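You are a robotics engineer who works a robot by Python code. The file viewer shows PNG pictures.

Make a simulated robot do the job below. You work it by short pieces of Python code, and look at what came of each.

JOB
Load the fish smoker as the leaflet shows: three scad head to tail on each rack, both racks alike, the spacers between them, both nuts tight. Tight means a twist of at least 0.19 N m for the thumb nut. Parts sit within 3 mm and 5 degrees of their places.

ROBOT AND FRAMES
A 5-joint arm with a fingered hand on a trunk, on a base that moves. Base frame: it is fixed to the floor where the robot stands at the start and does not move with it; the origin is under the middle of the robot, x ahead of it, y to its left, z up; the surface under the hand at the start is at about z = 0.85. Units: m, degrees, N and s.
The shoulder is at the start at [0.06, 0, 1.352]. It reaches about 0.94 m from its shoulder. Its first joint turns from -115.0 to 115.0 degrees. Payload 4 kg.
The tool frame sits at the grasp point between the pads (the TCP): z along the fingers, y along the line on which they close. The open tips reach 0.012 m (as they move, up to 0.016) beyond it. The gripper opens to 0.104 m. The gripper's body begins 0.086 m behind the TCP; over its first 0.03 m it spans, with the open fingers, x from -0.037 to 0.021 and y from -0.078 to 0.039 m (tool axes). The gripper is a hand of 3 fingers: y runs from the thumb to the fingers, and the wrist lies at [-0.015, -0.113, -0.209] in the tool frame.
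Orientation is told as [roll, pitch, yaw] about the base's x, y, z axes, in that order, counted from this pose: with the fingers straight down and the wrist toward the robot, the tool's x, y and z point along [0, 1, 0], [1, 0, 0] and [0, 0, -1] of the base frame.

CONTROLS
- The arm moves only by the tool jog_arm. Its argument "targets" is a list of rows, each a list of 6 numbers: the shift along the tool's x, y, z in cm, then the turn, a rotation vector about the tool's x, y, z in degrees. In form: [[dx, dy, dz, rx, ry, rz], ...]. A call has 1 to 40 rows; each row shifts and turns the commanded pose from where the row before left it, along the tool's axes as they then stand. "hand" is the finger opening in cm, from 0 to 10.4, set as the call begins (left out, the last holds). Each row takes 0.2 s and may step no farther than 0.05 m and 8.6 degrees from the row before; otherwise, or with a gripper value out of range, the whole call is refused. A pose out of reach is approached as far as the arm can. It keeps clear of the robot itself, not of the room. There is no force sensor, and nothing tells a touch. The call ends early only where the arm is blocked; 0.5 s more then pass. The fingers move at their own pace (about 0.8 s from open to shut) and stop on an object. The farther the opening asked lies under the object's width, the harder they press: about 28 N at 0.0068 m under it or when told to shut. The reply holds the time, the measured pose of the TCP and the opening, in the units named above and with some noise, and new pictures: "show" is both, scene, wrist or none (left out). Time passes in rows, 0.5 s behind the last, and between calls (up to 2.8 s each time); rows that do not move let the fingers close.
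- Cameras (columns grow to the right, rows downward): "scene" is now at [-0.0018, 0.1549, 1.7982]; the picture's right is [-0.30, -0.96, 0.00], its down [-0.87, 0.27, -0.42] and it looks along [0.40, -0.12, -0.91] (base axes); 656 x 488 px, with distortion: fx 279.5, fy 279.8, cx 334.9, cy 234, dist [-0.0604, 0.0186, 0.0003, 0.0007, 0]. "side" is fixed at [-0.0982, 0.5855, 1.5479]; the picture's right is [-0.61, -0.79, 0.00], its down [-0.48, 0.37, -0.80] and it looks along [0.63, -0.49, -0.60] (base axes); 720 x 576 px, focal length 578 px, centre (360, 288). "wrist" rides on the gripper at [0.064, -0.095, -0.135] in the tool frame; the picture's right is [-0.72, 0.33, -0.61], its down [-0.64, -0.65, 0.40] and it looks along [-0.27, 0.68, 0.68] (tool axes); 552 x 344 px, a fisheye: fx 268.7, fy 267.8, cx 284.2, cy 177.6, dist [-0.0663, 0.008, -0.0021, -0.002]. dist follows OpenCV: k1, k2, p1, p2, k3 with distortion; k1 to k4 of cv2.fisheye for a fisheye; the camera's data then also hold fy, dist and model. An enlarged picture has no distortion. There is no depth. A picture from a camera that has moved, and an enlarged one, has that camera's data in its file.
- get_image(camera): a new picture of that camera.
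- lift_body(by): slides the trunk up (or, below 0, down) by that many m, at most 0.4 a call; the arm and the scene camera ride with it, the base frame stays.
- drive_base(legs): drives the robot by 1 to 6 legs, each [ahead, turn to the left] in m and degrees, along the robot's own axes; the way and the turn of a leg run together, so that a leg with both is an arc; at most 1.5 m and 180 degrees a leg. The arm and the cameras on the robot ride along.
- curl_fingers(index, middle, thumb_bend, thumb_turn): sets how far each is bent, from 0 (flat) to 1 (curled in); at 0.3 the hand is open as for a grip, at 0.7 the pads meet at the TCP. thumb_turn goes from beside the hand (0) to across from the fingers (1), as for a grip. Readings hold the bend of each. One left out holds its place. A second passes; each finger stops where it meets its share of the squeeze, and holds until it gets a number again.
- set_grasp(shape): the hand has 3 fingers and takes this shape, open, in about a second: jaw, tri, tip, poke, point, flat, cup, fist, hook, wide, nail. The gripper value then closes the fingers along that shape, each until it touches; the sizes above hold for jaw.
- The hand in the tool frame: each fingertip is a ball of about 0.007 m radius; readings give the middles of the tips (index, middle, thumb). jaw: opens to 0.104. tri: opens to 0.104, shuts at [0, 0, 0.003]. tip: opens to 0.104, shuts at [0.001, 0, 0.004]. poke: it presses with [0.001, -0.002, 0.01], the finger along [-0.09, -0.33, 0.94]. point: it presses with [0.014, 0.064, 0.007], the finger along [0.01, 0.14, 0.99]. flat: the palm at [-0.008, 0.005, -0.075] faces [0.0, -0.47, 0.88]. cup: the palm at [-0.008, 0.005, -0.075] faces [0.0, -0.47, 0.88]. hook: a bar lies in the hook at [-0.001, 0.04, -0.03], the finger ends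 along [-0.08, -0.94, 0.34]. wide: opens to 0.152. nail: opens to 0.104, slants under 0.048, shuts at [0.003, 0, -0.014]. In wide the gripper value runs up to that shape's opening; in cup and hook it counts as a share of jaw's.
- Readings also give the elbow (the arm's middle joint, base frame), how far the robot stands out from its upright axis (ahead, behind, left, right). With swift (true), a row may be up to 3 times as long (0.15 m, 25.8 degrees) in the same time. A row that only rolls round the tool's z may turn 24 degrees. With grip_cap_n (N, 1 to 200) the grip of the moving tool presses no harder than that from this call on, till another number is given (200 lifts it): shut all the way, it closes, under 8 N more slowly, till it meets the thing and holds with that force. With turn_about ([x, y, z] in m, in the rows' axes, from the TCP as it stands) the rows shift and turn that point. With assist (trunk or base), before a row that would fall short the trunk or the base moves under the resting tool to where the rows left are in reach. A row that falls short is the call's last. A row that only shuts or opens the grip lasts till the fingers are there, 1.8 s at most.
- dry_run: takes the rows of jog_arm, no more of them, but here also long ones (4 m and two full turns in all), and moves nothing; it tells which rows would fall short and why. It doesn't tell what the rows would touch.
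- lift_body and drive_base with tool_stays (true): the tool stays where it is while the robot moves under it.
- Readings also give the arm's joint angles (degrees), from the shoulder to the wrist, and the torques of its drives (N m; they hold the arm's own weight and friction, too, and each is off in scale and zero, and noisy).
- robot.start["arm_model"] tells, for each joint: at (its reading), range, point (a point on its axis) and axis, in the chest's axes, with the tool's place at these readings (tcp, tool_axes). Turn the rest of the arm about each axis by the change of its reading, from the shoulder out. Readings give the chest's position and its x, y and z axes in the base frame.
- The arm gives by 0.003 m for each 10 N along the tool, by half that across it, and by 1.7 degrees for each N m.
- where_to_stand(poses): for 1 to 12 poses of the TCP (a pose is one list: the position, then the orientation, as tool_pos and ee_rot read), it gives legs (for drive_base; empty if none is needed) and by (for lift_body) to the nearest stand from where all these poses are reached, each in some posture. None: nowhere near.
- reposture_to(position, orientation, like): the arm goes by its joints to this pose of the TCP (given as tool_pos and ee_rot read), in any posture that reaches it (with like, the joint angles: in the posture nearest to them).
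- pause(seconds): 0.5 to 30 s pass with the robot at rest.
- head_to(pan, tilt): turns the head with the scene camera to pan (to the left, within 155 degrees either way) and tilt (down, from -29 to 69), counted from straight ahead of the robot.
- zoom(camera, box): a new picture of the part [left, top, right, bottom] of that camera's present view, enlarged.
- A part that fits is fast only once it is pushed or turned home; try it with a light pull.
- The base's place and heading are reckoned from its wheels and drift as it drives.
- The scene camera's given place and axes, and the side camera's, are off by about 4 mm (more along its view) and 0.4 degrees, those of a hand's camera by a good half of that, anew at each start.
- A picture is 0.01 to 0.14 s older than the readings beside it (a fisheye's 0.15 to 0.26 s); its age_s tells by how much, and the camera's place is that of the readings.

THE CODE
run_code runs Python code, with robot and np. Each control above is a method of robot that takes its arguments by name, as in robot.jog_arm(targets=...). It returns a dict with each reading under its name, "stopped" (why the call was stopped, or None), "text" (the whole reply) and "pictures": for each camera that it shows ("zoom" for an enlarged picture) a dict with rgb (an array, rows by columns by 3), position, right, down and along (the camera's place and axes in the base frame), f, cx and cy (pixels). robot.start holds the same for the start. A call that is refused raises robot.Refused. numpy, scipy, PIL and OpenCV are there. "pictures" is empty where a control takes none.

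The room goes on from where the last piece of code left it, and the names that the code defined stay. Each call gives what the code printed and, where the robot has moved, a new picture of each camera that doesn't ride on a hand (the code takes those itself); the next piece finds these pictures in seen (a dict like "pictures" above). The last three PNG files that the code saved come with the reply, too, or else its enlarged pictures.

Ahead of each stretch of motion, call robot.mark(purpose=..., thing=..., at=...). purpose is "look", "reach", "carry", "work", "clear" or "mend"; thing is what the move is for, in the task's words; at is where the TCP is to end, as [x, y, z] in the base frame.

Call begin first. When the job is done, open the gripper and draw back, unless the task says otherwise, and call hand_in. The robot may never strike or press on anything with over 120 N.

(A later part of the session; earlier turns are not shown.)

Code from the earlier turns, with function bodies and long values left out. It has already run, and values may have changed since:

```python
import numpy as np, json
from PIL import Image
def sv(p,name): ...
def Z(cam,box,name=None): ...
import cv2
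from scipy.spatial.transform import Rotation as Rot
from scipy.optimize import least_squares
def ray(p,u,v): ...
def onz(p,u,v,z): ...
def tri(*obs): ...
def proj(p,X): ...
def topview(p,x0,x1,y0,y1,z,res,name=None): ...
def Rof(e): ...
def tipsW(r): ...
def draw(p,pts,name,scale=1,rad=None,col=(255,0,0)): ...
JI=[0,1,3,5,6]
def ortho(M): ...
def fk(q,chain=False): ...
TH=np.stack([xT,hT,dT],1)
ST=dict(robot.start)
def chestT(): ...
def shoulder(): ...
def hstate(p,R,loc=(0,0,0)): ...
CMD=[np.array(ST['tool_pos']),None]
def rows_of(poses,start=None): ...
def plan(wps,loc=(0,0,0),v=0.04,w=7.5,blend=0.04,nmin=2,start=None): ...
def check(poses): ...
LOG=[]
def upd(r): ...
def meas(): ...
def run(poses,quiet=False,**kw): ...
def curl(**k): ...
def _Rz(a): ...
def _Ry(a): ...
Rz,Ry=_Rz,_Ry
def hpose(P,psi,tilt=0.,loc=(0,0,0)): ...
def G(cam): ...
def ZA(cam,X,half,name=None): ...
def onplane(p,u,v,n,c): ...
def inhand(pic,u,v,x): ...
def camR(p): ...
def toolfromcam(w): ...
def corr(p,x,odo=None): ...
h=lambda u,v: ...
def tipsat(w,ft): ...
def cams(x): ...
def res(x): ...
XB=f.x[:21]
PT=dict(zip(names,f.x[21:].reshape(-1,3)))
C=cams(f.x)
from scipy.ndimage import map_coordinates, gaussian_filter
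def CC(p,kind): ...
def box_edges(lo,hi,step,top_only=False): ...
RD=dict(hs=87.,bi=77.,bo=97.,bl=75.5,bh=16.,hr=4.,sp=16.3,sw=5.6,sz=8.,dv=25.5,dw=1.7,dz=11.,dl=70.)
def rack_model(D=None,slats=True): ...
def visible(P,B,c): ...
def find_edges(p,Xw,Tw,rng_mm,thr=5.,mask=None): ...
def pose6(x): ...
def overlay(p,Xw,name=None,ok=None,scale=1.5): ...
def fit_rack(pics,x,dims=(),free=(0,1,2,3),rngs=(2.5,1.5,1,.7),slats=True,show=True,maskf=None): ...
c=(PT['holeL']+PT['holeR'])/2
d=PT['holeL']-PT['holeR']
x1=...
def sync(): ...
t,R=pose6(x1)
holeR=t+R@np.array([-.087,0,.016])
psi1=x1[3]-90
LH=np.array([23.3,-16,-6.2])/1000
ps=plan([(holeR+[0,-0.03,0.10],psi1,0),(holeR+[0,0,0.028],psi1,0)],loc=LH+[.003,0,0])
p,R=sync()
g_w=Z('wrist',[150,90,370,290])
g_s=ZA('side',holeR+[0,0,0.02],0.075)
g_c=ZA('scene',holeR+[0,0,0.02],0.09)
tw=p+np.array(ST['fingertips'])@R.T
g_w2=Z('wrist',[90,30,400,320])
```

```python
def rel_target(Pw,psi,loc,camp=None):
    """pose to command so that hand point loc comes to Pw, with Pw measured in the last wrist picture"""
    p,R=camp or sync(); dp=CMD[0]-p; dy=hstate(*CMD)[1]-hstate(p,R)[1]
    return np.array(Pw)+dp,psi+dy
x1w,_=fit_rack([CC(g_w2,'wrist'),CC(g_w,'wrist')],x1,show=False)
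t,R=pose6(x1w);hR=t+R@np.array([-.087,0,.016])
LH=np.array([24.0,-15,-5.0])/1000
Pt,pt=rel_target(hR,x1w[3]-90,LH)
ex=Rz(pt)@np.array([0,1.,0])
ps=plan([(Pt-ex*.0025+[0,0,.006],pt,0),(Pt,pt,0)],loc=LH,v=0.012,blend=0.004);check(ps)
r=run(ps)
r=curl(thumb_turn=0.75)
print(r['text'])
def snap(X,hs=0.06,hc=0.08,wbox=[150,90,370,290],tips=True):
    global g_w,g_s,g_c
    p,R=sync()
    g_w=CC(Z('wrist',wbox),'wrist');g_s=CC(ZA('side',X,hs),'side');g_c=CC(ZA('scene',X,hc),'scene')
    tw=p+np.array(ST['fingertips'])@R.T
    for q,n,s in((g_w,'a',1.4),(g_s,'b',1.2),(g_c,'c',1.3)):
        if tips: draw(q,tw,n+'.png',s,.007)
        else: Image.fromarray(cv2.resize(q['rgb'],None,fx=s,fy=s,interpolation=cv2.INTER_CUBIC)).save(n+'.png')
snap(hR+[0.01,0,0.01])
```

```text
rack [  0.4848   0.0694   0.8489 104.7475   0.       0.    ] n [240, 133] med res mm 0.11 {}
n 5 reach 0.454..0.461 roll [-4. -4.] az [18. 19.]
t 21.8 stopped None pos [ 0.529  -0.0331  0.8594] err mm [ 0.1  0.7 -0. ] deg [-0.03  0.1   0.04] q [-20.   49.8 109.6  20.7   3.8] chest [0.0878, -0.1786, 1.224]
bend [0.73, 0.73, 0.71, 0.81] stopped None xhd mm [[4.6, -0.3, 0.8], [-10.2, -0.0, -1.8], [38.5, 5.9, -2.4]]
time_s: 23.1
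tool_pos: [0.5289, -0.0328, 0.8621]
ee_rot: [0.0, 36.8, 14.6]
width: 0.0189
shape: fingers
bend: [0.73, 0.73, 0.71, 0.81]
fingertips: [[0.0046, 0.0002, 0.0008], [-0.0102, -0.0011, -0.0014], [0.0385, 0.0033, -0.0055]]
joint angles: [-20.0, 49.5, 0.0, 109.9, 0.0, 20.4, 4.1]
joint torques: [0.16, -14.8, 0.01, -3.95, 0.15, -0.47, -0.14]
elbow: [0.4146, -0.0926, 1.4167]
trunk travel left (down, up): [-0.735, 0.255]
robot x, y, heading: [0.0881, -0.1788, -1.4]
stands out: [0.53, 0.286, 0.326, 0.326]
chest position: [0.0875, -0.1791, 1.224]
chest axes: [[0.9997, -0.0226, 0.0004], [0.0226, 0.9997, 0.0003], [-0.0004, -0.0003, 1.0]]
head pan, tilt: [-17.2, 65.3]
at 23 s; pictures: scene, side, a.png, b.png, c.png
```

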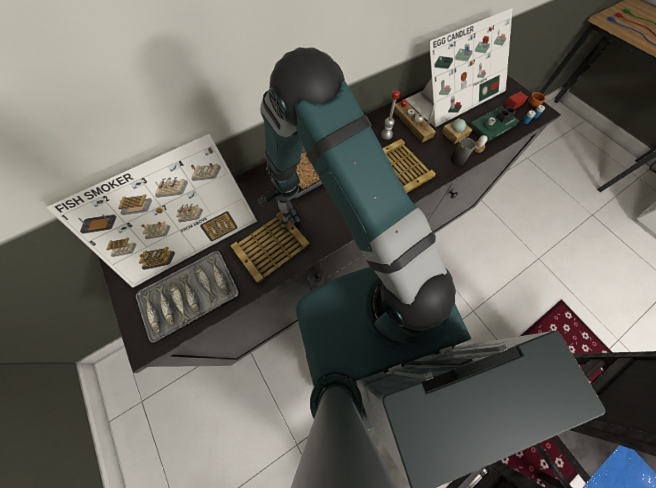

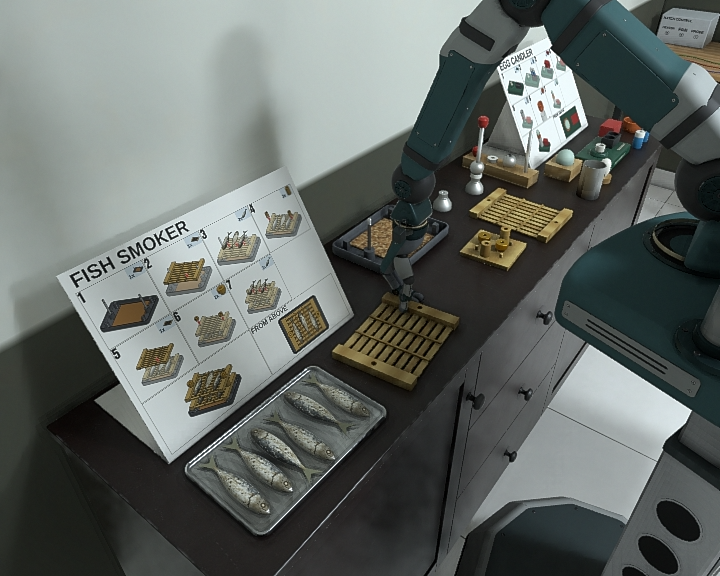

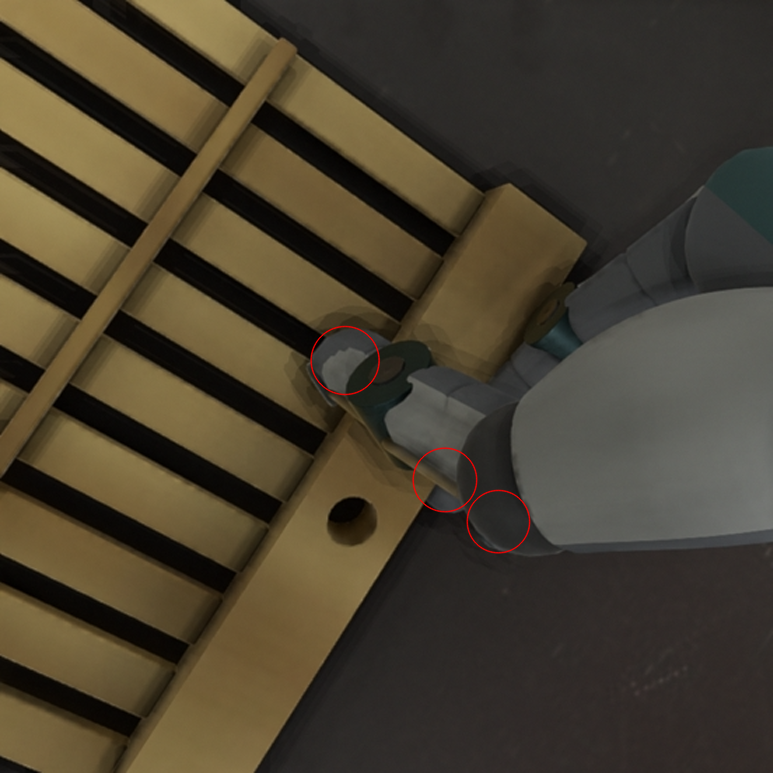

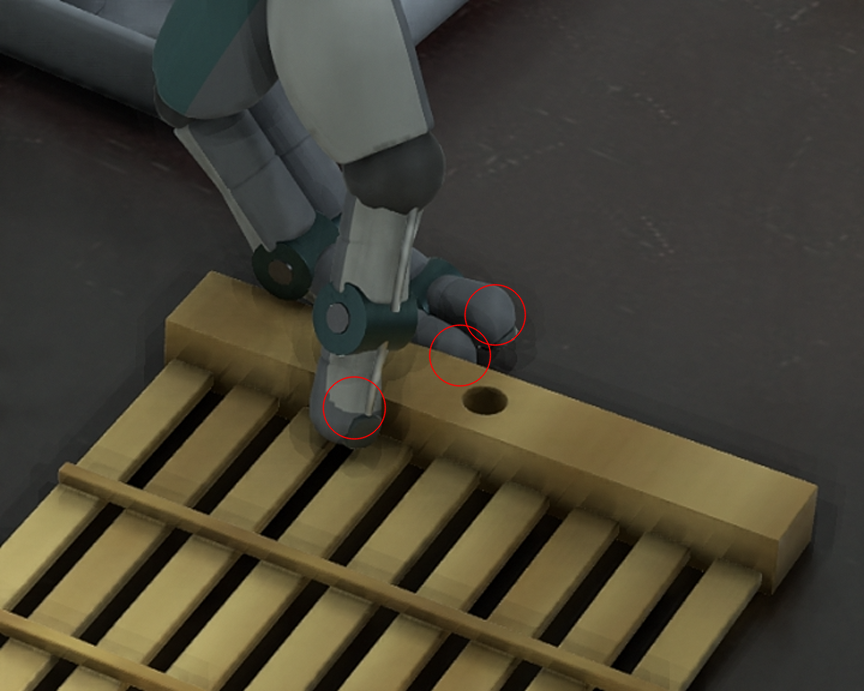

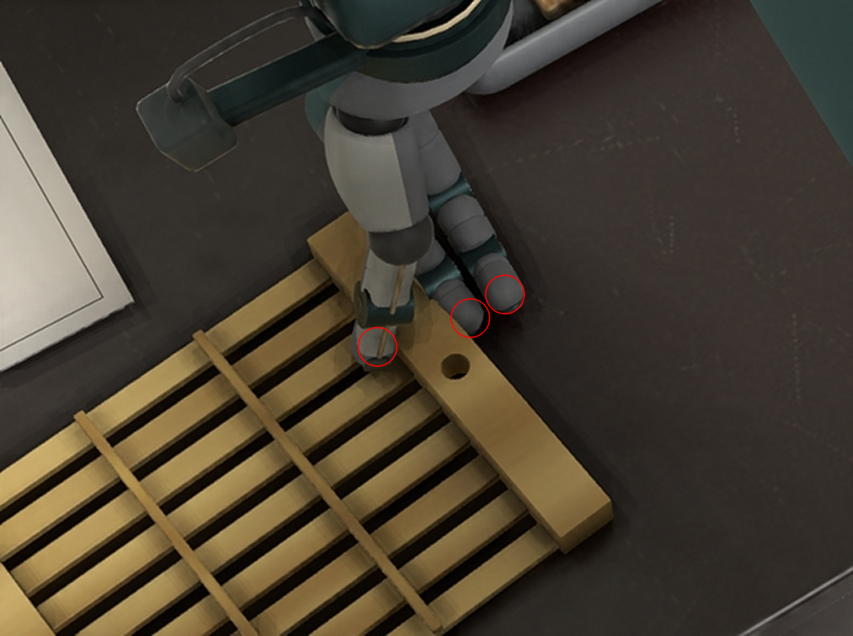

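```python
def rack_in_hand(x,camp=None):
    p,R=camp or sync();RH=R@TH;t,Rr=pose6(x)
    M=RH.T@Rr; hr=RH.T@(t+Rr@np.array([-.087,0,.016])-p); hl=RH.T@(t+Rr@np.array([.087,0,.016])-p)
    print('in hand: near hole',np.round(1000*hr,1),'far hole',np.round(1000*hl,1),'yaw %.2f  far end up %.2f  bar pitch %.2f'%(np.degrees(np.arctan2(M[1,0],M[0,0])),np.degrees(np.arcsin(-M[2,0])),np.degrees(np.arcsin(-M[2,1]))))
    return RH.T@(t-p),M
def rack_from_hand(tm,camp=None):
    p,R=camp or sync();RH=R@TH;t=p+RH@tm[0];Rr=RH@tm[1]
    yaw=np.degrees(np.arctan2(Rr[1,0],Rr[0,0]));f=least_squares(lambda y:(pose6([0,0,0,*y])[1]-Rr).ravel(),[yaw,0,0])
    return np.r_[t,f.x]
def rack_from_pts(obs,x0,free=(0,1,2,3,4,5)):
    x0=np.array(x0,float);free=list(free)
    def rs(y):
        x=x0.copy();x[free]=y;t,R=pose6(x)
        return np.concatenate([proj(p,t+R@np.array(q)/1000)[0]-[u,v] for p,q,u,v in obs])
    f=least_squares(rs,x0[free]);x0[free]=f.x;print('pts rms',np.sqrt(np.mean(f.fun**2)));return x0
xa=rack_from_pts([(g_w,(-87,0,16),352/1.4,521/1.4),(g_w,(-98,-76,16),587/1.4,242/1.4),(g_w,(-76,-76,16),507/1.4,183/1.4)],x1w,(0,1,3))
g_w2=CC(Z('wrist',[90,30,400,320]),'wrist')
xa,_=fit_rack([g_w2,g_w],xa,free=range(6),show=False);tm=rack_in_hand(xa)
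robot.mark(purpose='carry',thing='lower rack',at=[0.529,-0.033,0.88])
P,psi,_,_=hstate(*CMD)
r=run(plan([(P+[0,0,0.022],psi,0)],v=0.008));print(ST['bend'],1000*np.array(ST['fingertips'])@TH)
snap(hR+[0.0,0.06,0.02],hs=0.13,hc=0.15,wbox=[90,30,400,320],tips=False)
```

```text
pts rms 0.3108199503637721
rack [  0.4736   0.0582   0.8499 111.5468  -0.0839  -0.0383] n [217, 115] med res mm 0.10 {}
in hand: near hole [ 16.8 -18.1  -4.9] far hole [189.5 -39.1  -4.8] yaw -6.92  far end up -0.03  bar pitch 0.19
t 24.6 stopped None pos [ 0.5294 -0.034   0.8824] err mm [ 0.5 -0.2  1. ] deg [-0.    0.   -0.16] q [-19.9  46.4 111.   22.5   3.8] chest [0.088, -0.1786, 1.224]
[0.73, 0.74, 0.77, 0.8] [[  4.4      1.1412  -0.5175]
 [-10.2001   1.1884  -3.7372]
 [ 41.9999  12.7519  -5.2923]]
at 25 s; pictures: scene, side, a.png, b.png, c.png
```

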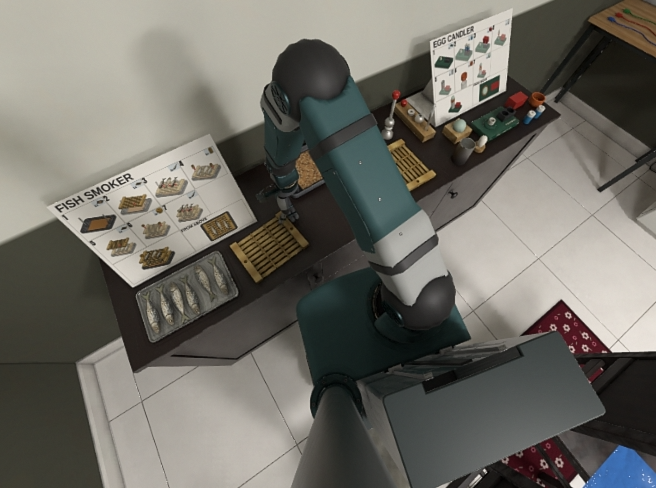

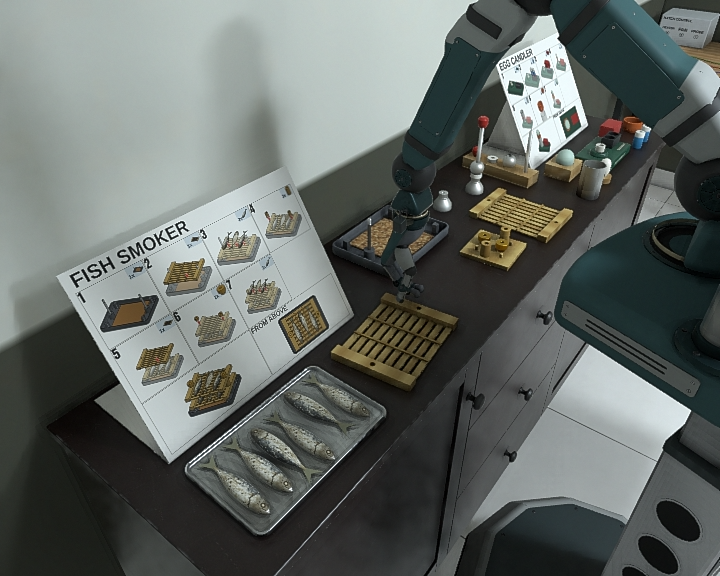

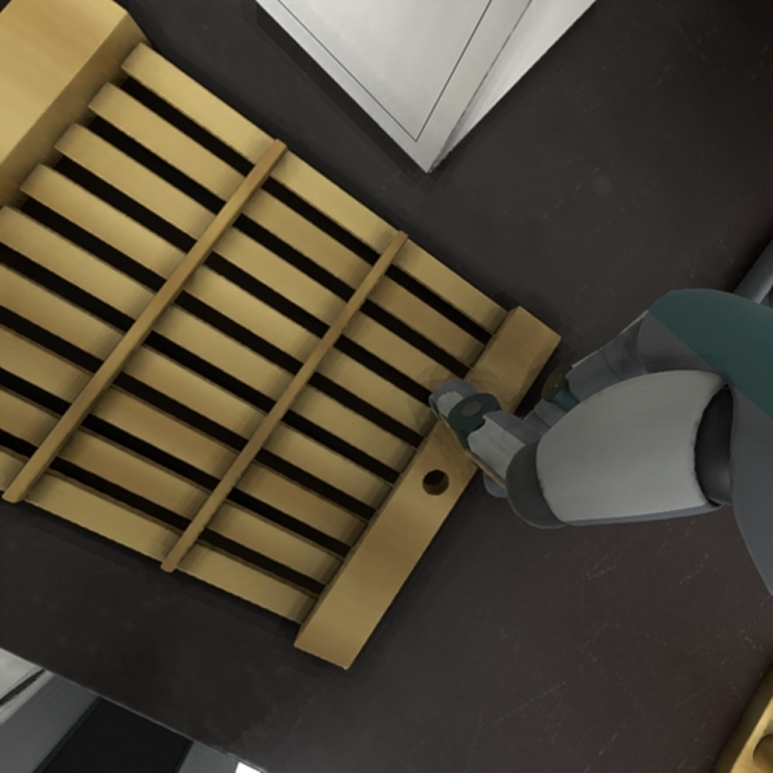

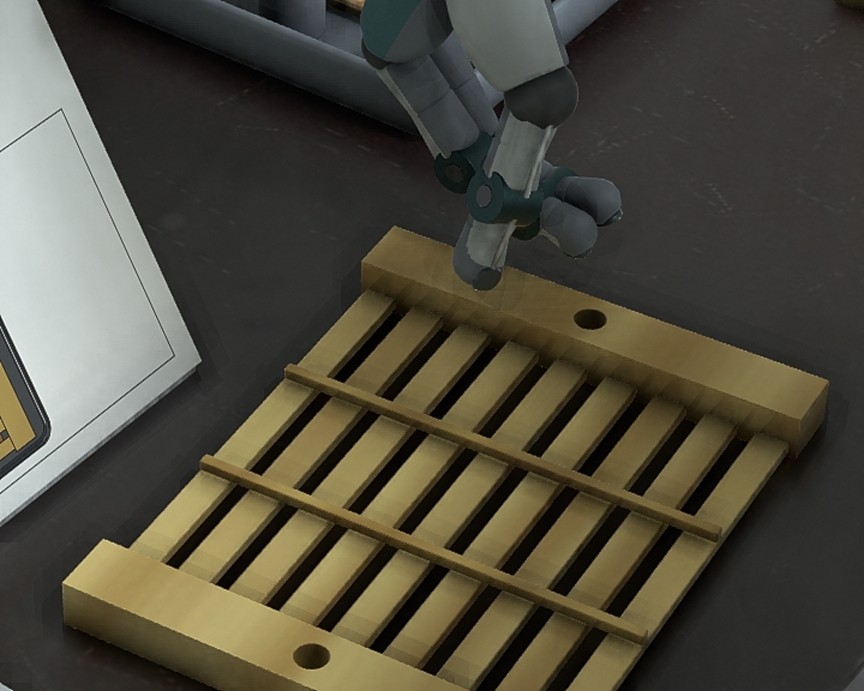

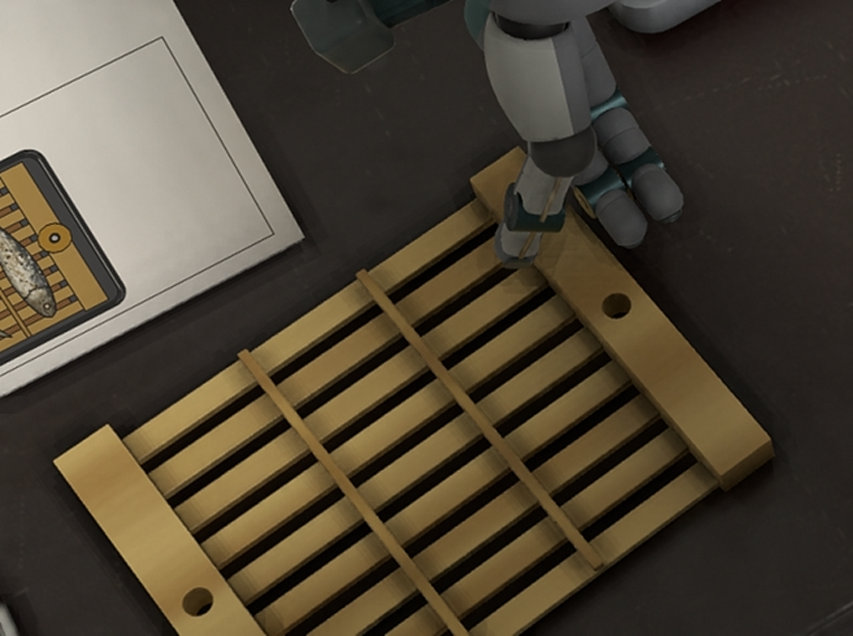

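```python
r=robot.pause(seconds=0.5);upd(r);print(ST['bend'],1000*np.array(ST['fingertips'])@TH,ST['tool_pos'],ST['joint torques'])
for L in LOG[-7:]: print(L['time_s'],L['tool_pos'],L['bend'],np.round(1000*np.array(L['fingertips'])@TH,1).tolist(),L['joint torques'])
xb,_=fit_rack([g_w],xa,show=False);tm=rack_in_hand(xb)
xs,_=fit_rack([g_s,g_c],xa,show=False)
snap(np.array(ST['tool_pos'])+[0,0.02,0.015],hs=0.05,hc=0.05,wbox=[190,130,330,270])
```

```text
[0.73, 0.74, 0.77, 0.79] [[  4.4      1.1412  -0.5175]
 [-10.2001   1.1884  -3.7372]
 [ 41.9999  13.4138  -6.1708]] [0.5294, -0.0339, 0.8823] [0.73, -17.17, -0.01, -5.1, 0.19, -0.17, -0.11]
16.7 [0.4215, -0.2266, 1.0011] [0.75, 0.85, 0.8, 0.81] [[4.6, -1.6, -5.2], [-10.6, 6.6, -31.3], [35.8, 2.3, -3.2]] [0.83, -10.62, -0.02, -5.66, 0.16, -0.2, -0.08]
18.0 [0.4217, -0.2267, 1.0006] [0.73, 0.75, 0.77, 0.74] [[4.6, 0.6, 0.6], [-10.3, 0.9, -5.3], [37.7, 10.0, -2.6]] [0.65, -10.84, 0.03, -5.31, 0.21, -0.16, -0.09]
20.3 [0.5288, -0.0334, 0.886] [0.73, 0.74, 0.78, 0.57] [[4.6, 0.6, 0.6], [-10.0, 1.4, -4.3], [51.9, 16.4, -7.8]] [0.31, -17.06, -0.15, -5.42, 0.18, -0.16, -0.05]
21.8 [0.529, -0.0331, 0.8594] [0.73, 0.75, 0.78, 0.57] [[4.8, -0.5, -2.0], [-10.2, 0.6, -4.6], [51.9, 16.4, -7.8]] [0.17, -16.96, -0.09, -4.07, 0.18, -0.24, -0.11]
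23.1 [0.5289, -0.0328, 0.8621] [0.73, 0.73, 0.71, 0.81] [[4.6, -0.3, 0.8], [-10.2, -0.0, -1.8], [38.5, 5.9, -2.4]] [0.16, -14.8, 0.01, -3.95, 0.15, -0.47, -0.14]
24.6 [0.5294, -0.034, 0.8824] [0.73, 0.74, 0.77, 0.8] [[4.4, 1.1, -0.5], [-10.2, 1.2, -3.7], [42.0, 12.8, -5.3]] [0.46, -17.13, -0.13, -4.94, 0.16, -0.22, -0.09]
25.1 [0.5294, -0.0339, 0.8823] [0.73, 0.74, 0.77, 0.79] [[4.4, 1.1, -0.5], [-10.2, 1.2, -3.7], [42.0, 13.4, -6.2]] [0.73, -17.17, -0.01, -5.1, 0.19, -0.17, -0.11]
rack [  0.476    0.0577   0.8541 111.5035  -0.0839  -0.0383] n [168] med res mm 0.27 {}
in hand: near hole [ 14.4 -16.8  11.8] far hole [187.2 -36.6  11.8] yaw -6.53  far end up 0.00  bar pitch -0.06
rack [  0.4745   0.0601   0.8513 111.5203  -0.0839  -0.0383] n [145, 156] med res mm 0.14 {}
at 25 s; pictures: scene, side, a.png, b.png, c.png
```

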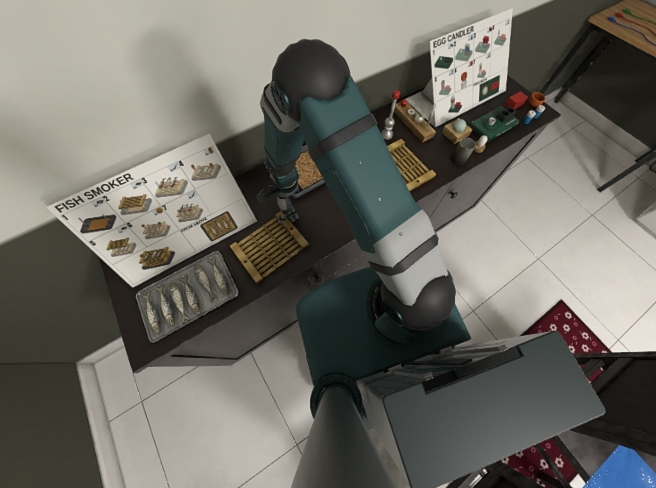

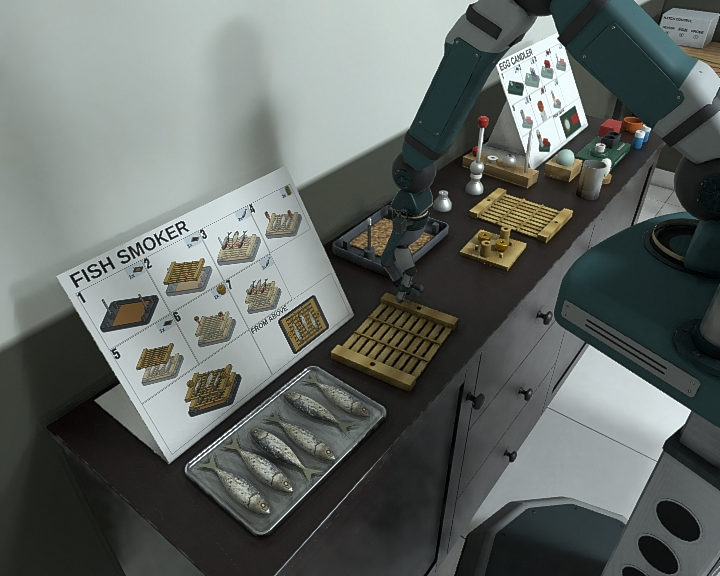

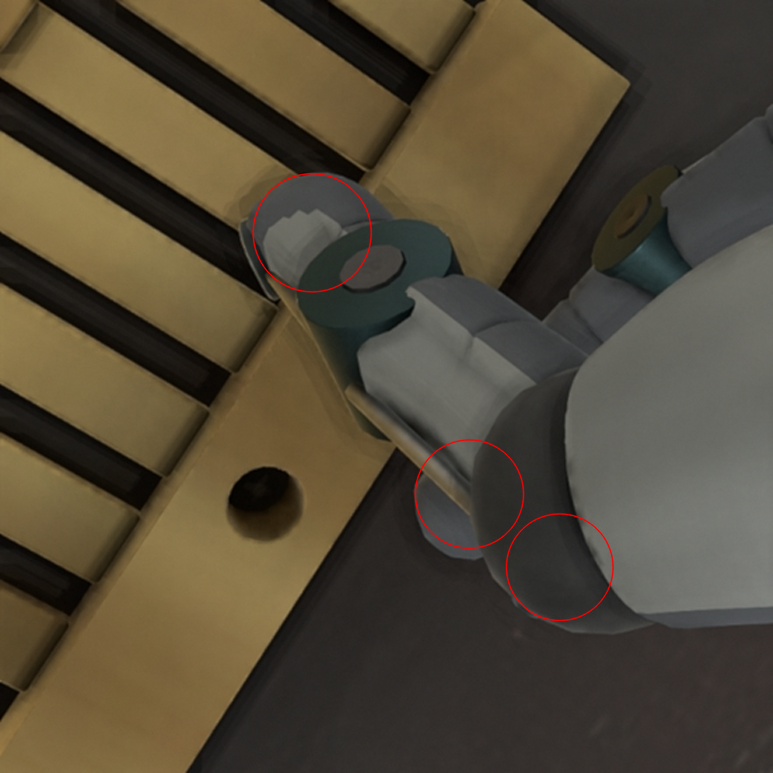

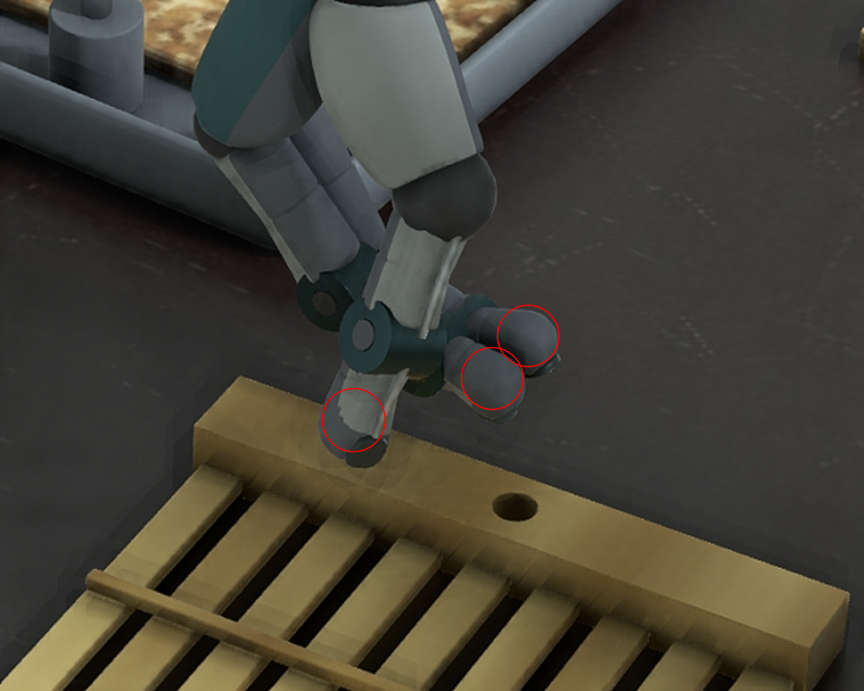

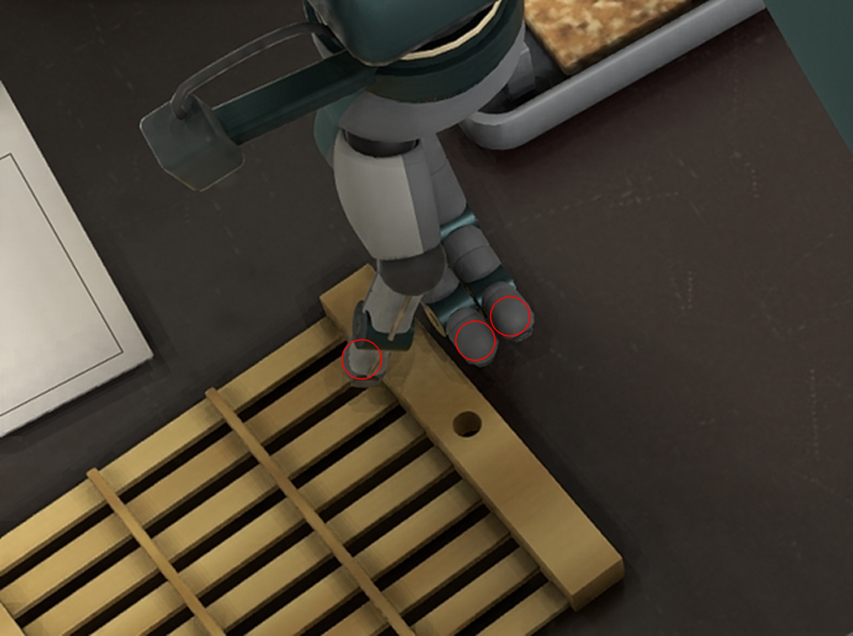

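```python
g_w2=CC(Z('wrist',[90,30,400,320]),'wrist');s_b=CC(ZA('side',[0.475,0.06,0.86],0.14),'side');c_b=CC(ZA('scene',[0.475,0.06,0.86],0.16),'scene')
xb,_=fit_rack([g_w2,g_w],xa,free=range(6),show=False,rngs=(4,3,2.5,1.5,1,.7));tm=rack_in_hand(xb)
xs,_=fit_rack([s_b,c_b],xa,free=range(6),rngs=(4,3,2.5,1.5,1,.7))
overlay(g_w2,rack_model()[0]@pose6(xb)[1].T+pose6(xb)[0],'c.png');
```

```text
rack [  0.4739   0.0633   0.8503 111.6659  -0.1791   0.4016] n [201, 58] med res mm 0.13 {}
in hand: near hole [ 20.5 -17.2  15. ] far hole [193.3 -37.4  16.3] yaw -6.69  far end up -0.44  bar pitch -0.15
rack [  0.4767   0.0598   0.8476 111.6665  -0.4259  -0.4127] n [189, 180] med res mm 0.13 {}
at 25 s; pictures: a.png, b.png, c.png
```

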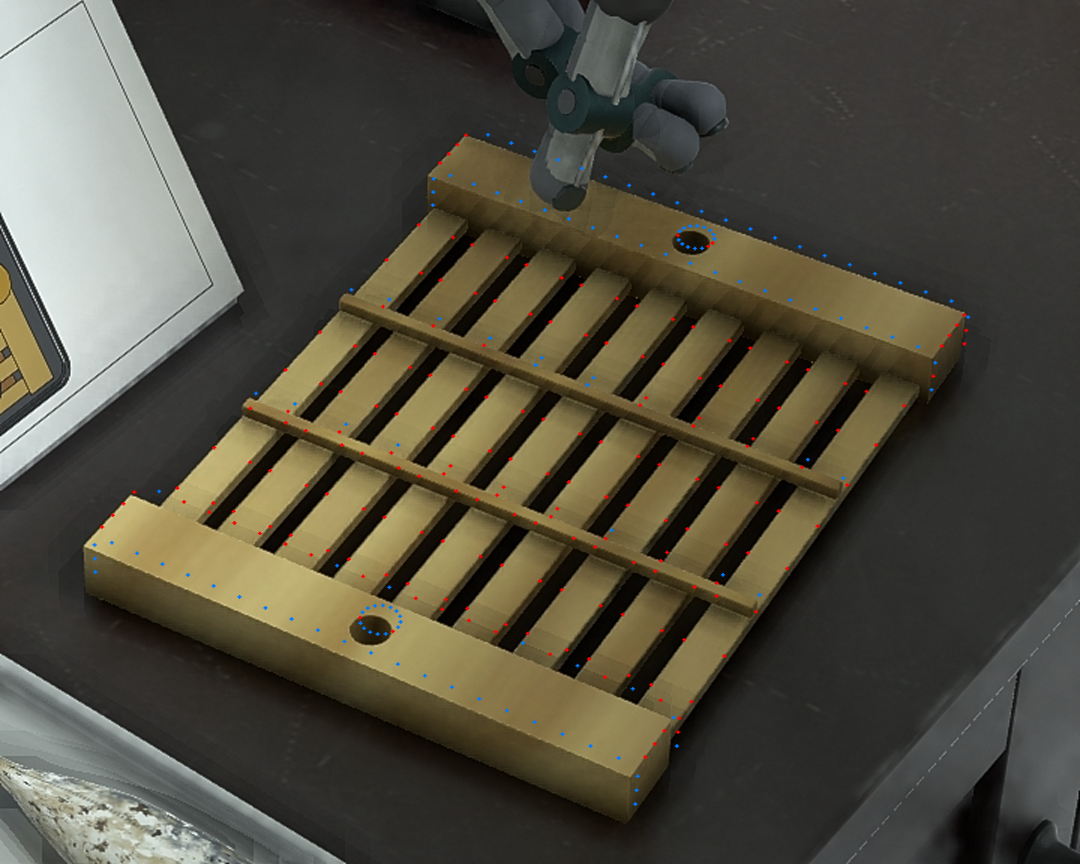

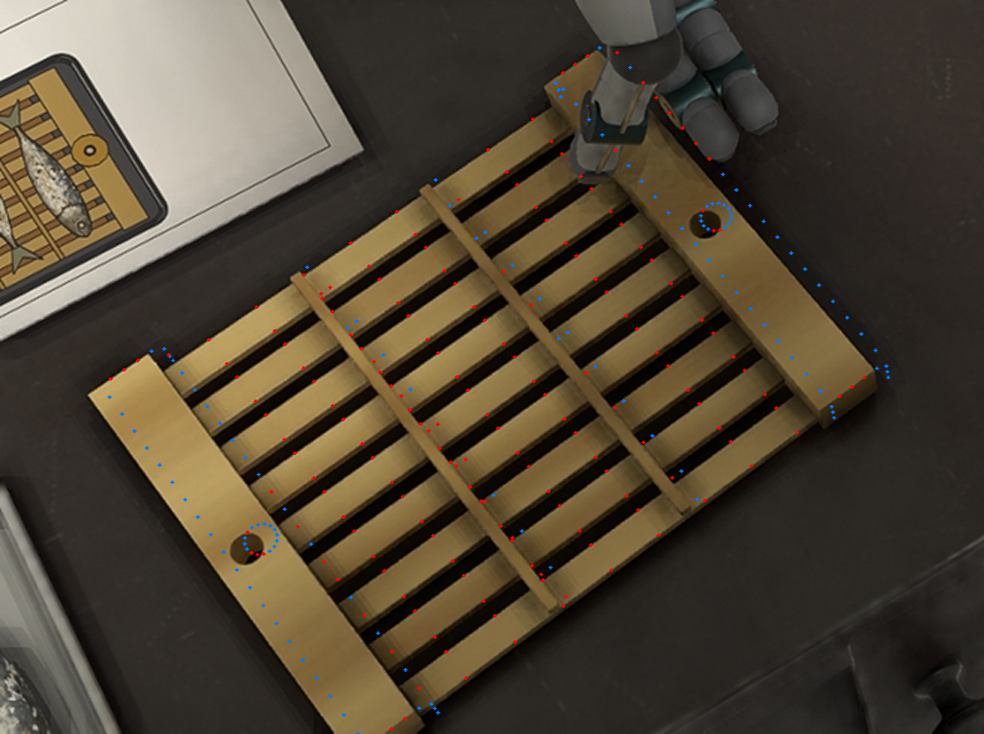

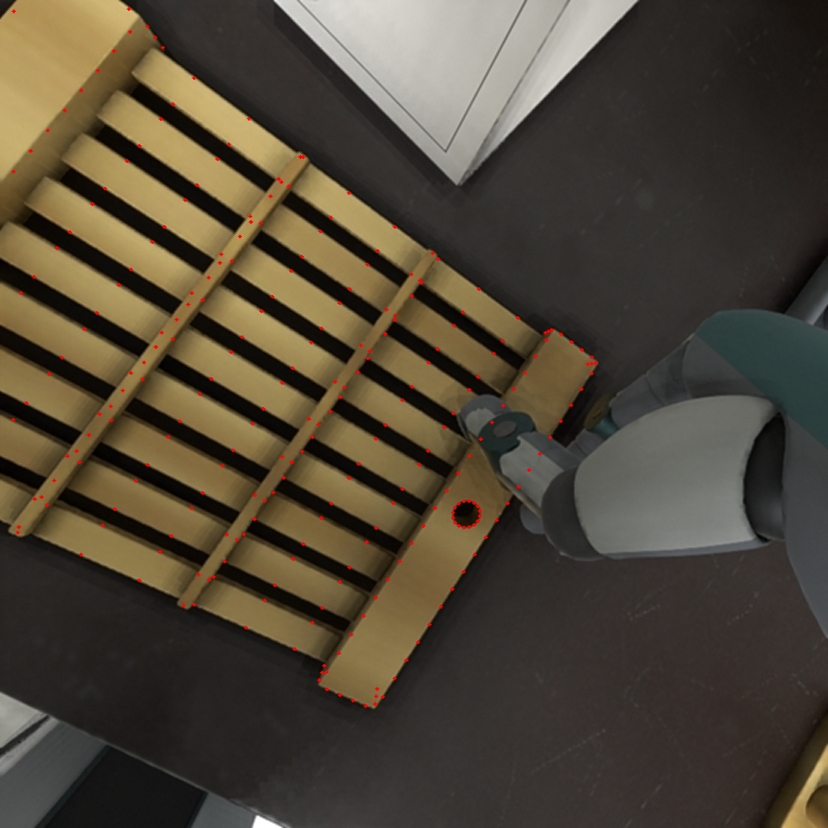

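```python
xb,_=fit_rack([g_w2],np.r_[xb[:4],0,0],show=False);tm=rack_in_hand(xb)
robot.mark(purpose='mend',thing='lower rack',at=[0.529,-0.033,0.862])
r=curl(index=0.72,middle=0.725,thumb_bend=0.78,thumb_turn=0.55)
t,R=pose6(xb);hR=t+R@np.array([-.087,0,.016])
LH=np.array([21.3,-16,-3.0])/1000
Pt,pt=rel_target(hR,xb[3]-90+6.7,LH)
ex=Rz(pt)@np.array([0,1.,0])
ps=plan([(Pt-ex*.002+[0,0,.006],pt,0),(Pt,pt,0)],loc=LH,v=0.008,blend=0.003);check(ps)
r=run(ps);print(ST['bend'],1000*np.array(ST['fingertips'])@TH,ST['joint torques'])
g_w2=CC(Z('wrist',[90,30,400,320]),'wrist');xc,_=fit_rack([g_w2],xb,show=False);tm=rack_in_hand(xc)
snap(np.array(ST['tool_pos'])+[0,0.02,0.015],hs=0.05,hc=0.05,wbox=[190,130,330,270])
```

```text
rack [  0.4739   0.0635   0.8507 111.6693   0.       0.    ] n [231] med res mm 0.09 {}
in hand: near hole [ 20.5 -17.1  15.1] far hole [193.3 -37.4  15.2] yaw -6.69  far end up -0.04  bar pitch 0.03
bend [0.72, 0.72, 0.77, 0.76] stopped None xhd mm [[6.0, 1.6, 2.1], [-11.1, 2.5, 1.7], [42.6, 11.3, -4.7]]
n 5 reach 0.457..0.466 roll [-2.  8.] az [19. 20.]
t 27.5 stopped None pos [ 0.5325 -0.029   0.8668] err mm [1.2 0.5 3.5] deg [ 0.21 -0.57 -0.19] q [-21.4  49.1 108.6  21.8  -8. ] chest [0.0858, -0.1783, 1.2239]
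[0.73, 0.72, 0.78, 0.65] [[  5.5     -1.0394  -0.2824]
 [-11.1      2.4561   1.7257]
 [ 45.7999  13.2519  -5.2913]] [-0.44, -11.79, 0.01, -2.69, 0.18, -0.48, -0.06]
rack [  0.4728   0.063    0.8509 111.6352   0.       0.    ] n [221] med res mm 0.09 {}
in hand: near hole [ 23.3 -18.8   1.3] far hole [196.1   1.    1. ] yaw 6.56  far end up 0.10  bar pitch 0.54
at 27 s; pictures: scene, side, a.png, b.png, c.png
```

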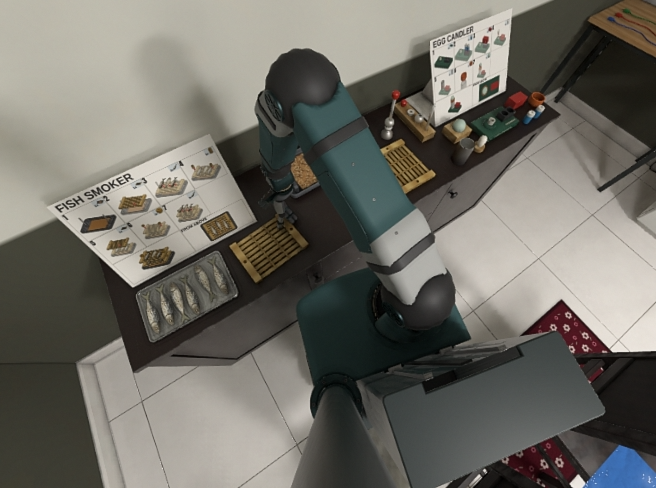

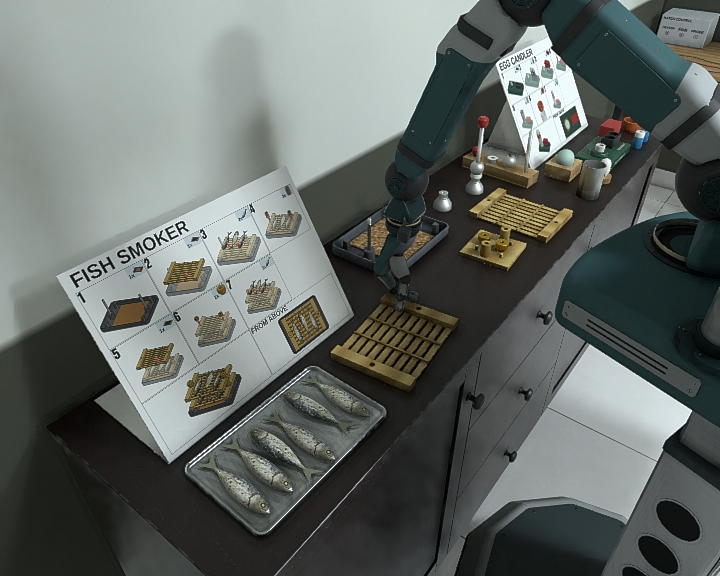

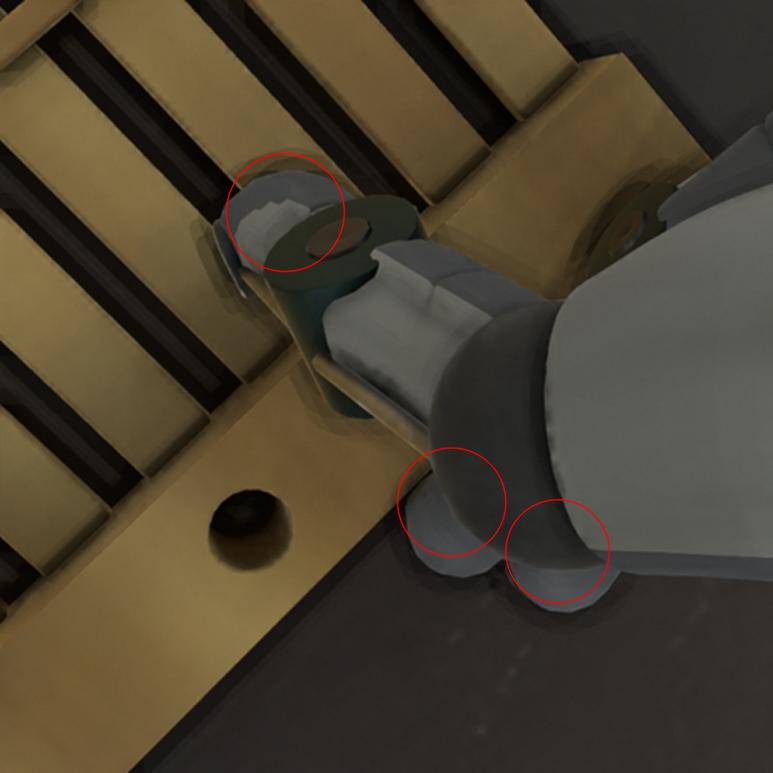

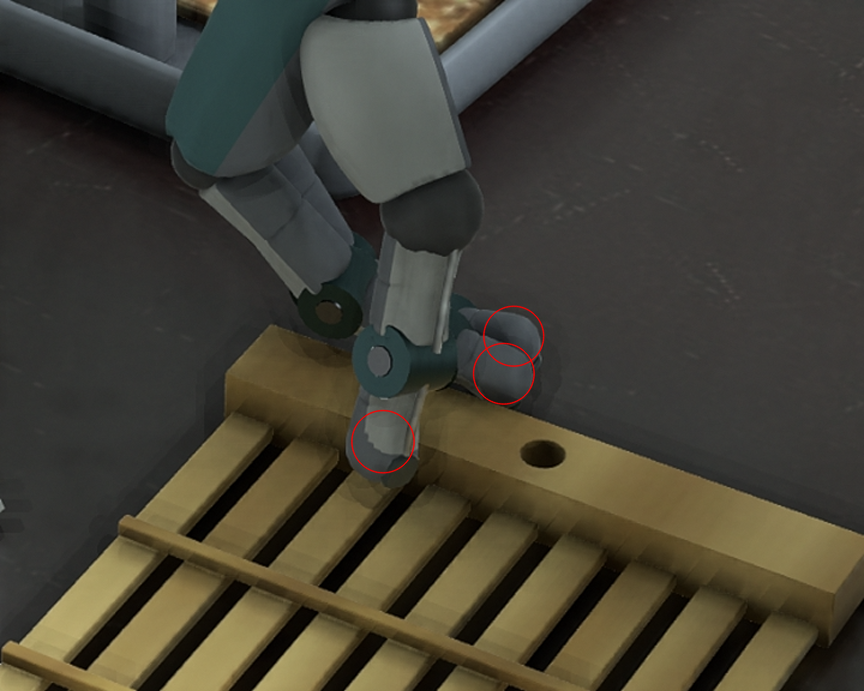

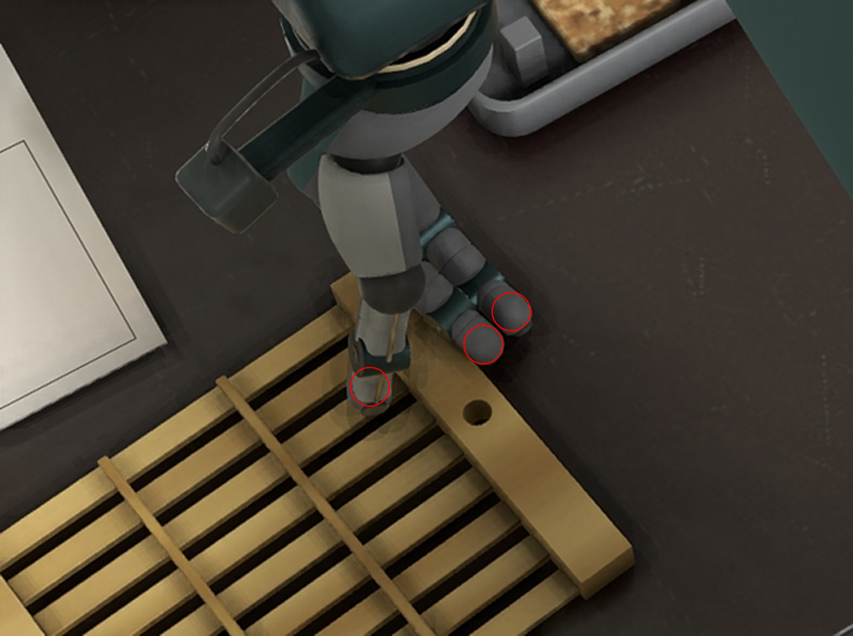

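```python
t,R=pose6(xb);hR=t+R@np.array([-.087,0,.016])
LH=np.array([21.3,-16,-3.0])/1000
Pt,pt=Pt+np.array([-0.0005,0,0]),pt-13.4
ex=Rz(pt)@np.array([0,1.,0])
ps=plan([(Pt-ex*.001+[0,0,.010],pt+12,0),(Pt-ex*.002+[0,0,.009],pt,0),(Pt,pt,0)],loc=LH,v=0.008,blend=0.003);check(ps)
r=run(ps);print(ST['bend'],1000*np.array(ST['fingertips'])@TH,ST['joint torques'])
g_w2=CC(Z('wrist',[90,30,400,320]),'wrist');xc,_=fit_rack([g_w2],xb,show=False);tm=rack_in_hand(xc)
snap(np.array(ST['tool_pos'])+[0,0.02,0.015],hs=0.05,hc=0.05,wbox=[190,130,330,270])
```

```text
n 6 reach 0.458..0.467 roll [ 8. -4.] az [20. 18.]
t 29.2 stopped None pos [ 0.5275 -0.035   0.8635] err mm [-0.  -0.2  0.2] deg [-0.    0.   -0.15] q [-19.8  49.  110.5  20.5   3.9] chest [0.0877, -0.1784, 1.2235]
[0.72, 0.72, 0.77, 0.62] [[  5.5     -0.545    2.2187]
 [-11.1      2.4561   1.7257]
 [ 48.0999  14.1545  -6.4893]] [0.75, -17.89, -0.07, -4.52, 0.17, -0.28, -0.16]
rack [  0.4731   0.063    0.8486 112.5236   0.       0.    ] n [156] med res mm 0.09 {}
in hand: near hole [ 22.2 -14.5  -2.3] far hole [194.6 -38.2  -2.5] yaw -7.81  far end up 0.09  bar pitch -0.03
at 29 s; pictures: scene, side, a.png, b.png, c.png
```

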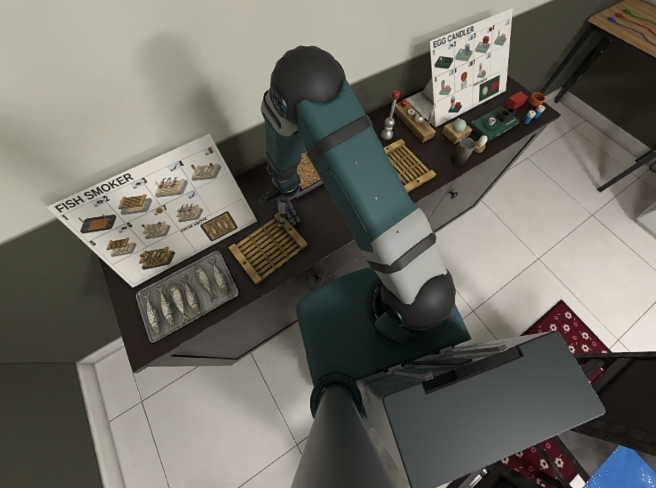

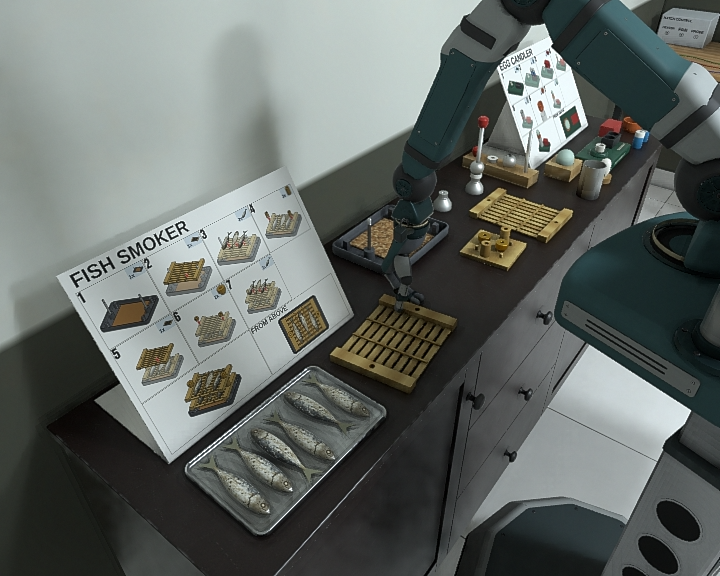

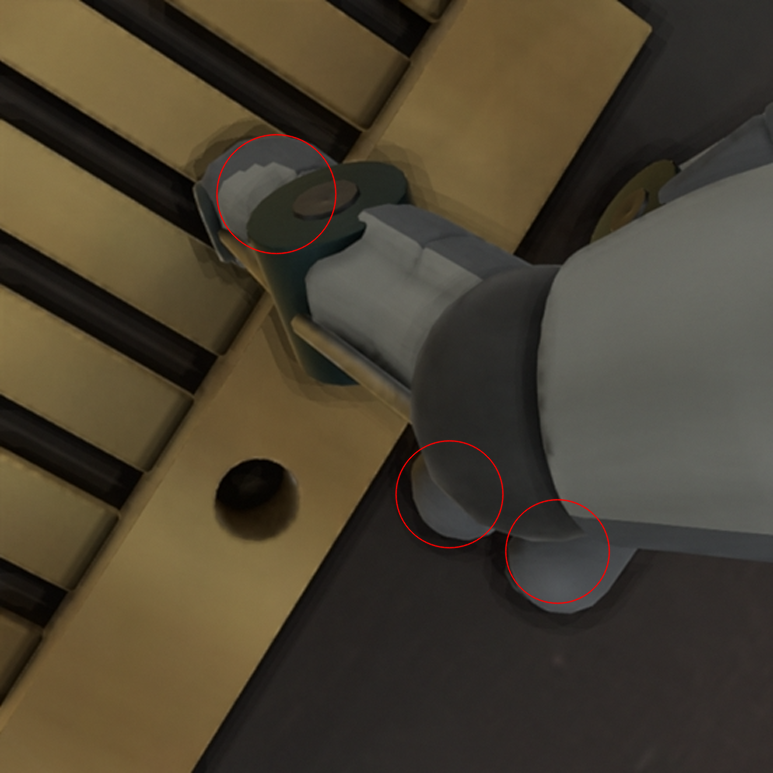

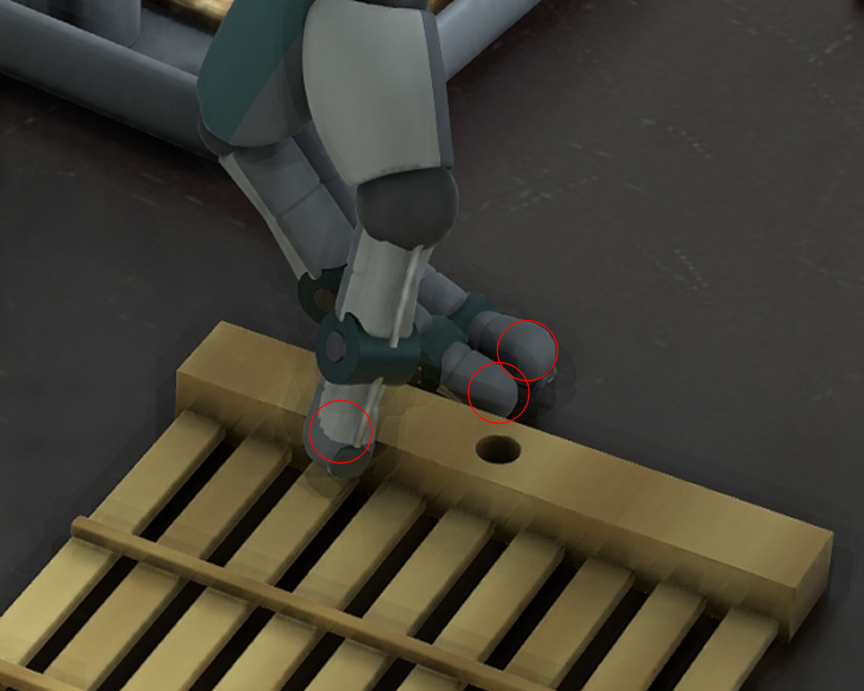

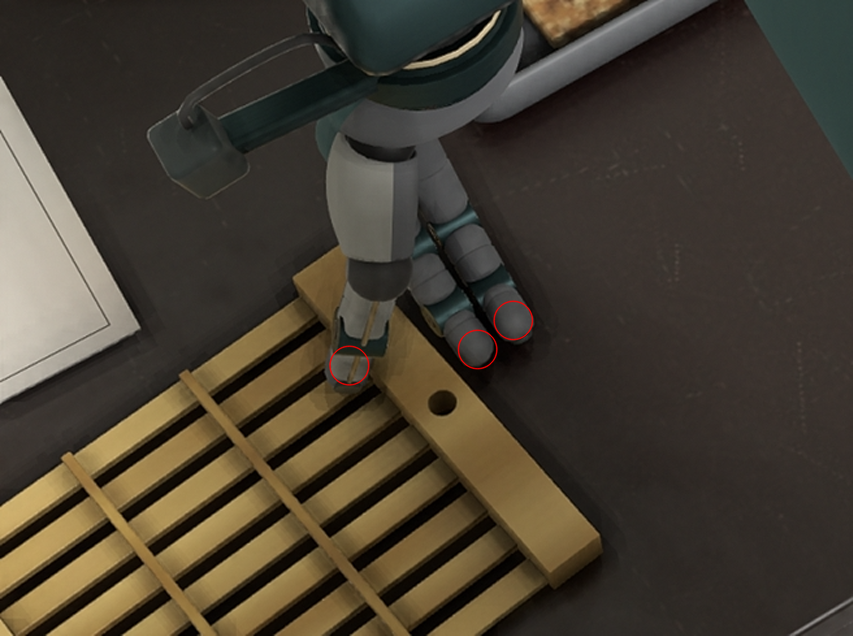

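```python
robot.mark(purpose='reach',thing='lower rack',at=[0.5275,-0.035,0.8635])
def show(): print(ST['time_s'],ST['tool_pos'],ST['bend'],np.round(1000*np.array(ST['fingertips'])@TH,1).tolist(),np.array(ST['joint torques'])[JI])
r=curl(thumb_turn=0.72);show()
r=robot.pause(seconds=0.7);upd(r);show()
g_w2=CC(Z('wrist',[90,30,400,320]),'wrist');xc,_=fit_rack([g_w2],xc,show=False,free=range(6),rngs=(5,4,3,2,1.5,1,.7));tm=rack_in_hand(xc)
snap(np.array(ST['tool_pos'])+[0,0.02,0.015],hs=0.05,hc=0.05,wbox=[190,130,330,270])
```

```text
bend [0.72, 0.72, 0.71, 0.77] stopped None xhd mm [[5.7, 2.4, 2.5], [-10.8, 2.2, 2.9], [39.7, 7.2, -1.9]]
30.2 [0.5274, -0.0339, 0.866] [0.72, 0.72, 0.71, 0.77] [[5.7, 2.4, 2.5], [-10.8, 2.2, 2.9], [39.7, 7.2, -1.9]] [  0.69 -16.49  -4.57  -0.61  -0.17]
30.9 [0.5273, -0.034, 0.8659] [0.72, 0.72, 0.72, 0.77] [[5.7, 2.4, 2.5], [-10.8, 2.2, 2.9], [39.7, 7.2, -1.9]] [  0.21 -16.21  -4.8   -0.52  -0.13]
rack [  0.4713   0.0618   0.8495 111.6137   0.0004   0.1032] n [157] med res mm 0.10 {}
in hand: near hole [ 21.9 -18.1  -1.3] far hole [194.7 -39.   -1.2] yaw -6.90  far end up -0.04  bar pitch 0.09
at 31 s; pictures: scene, side, a.png, b.png, c.png
```

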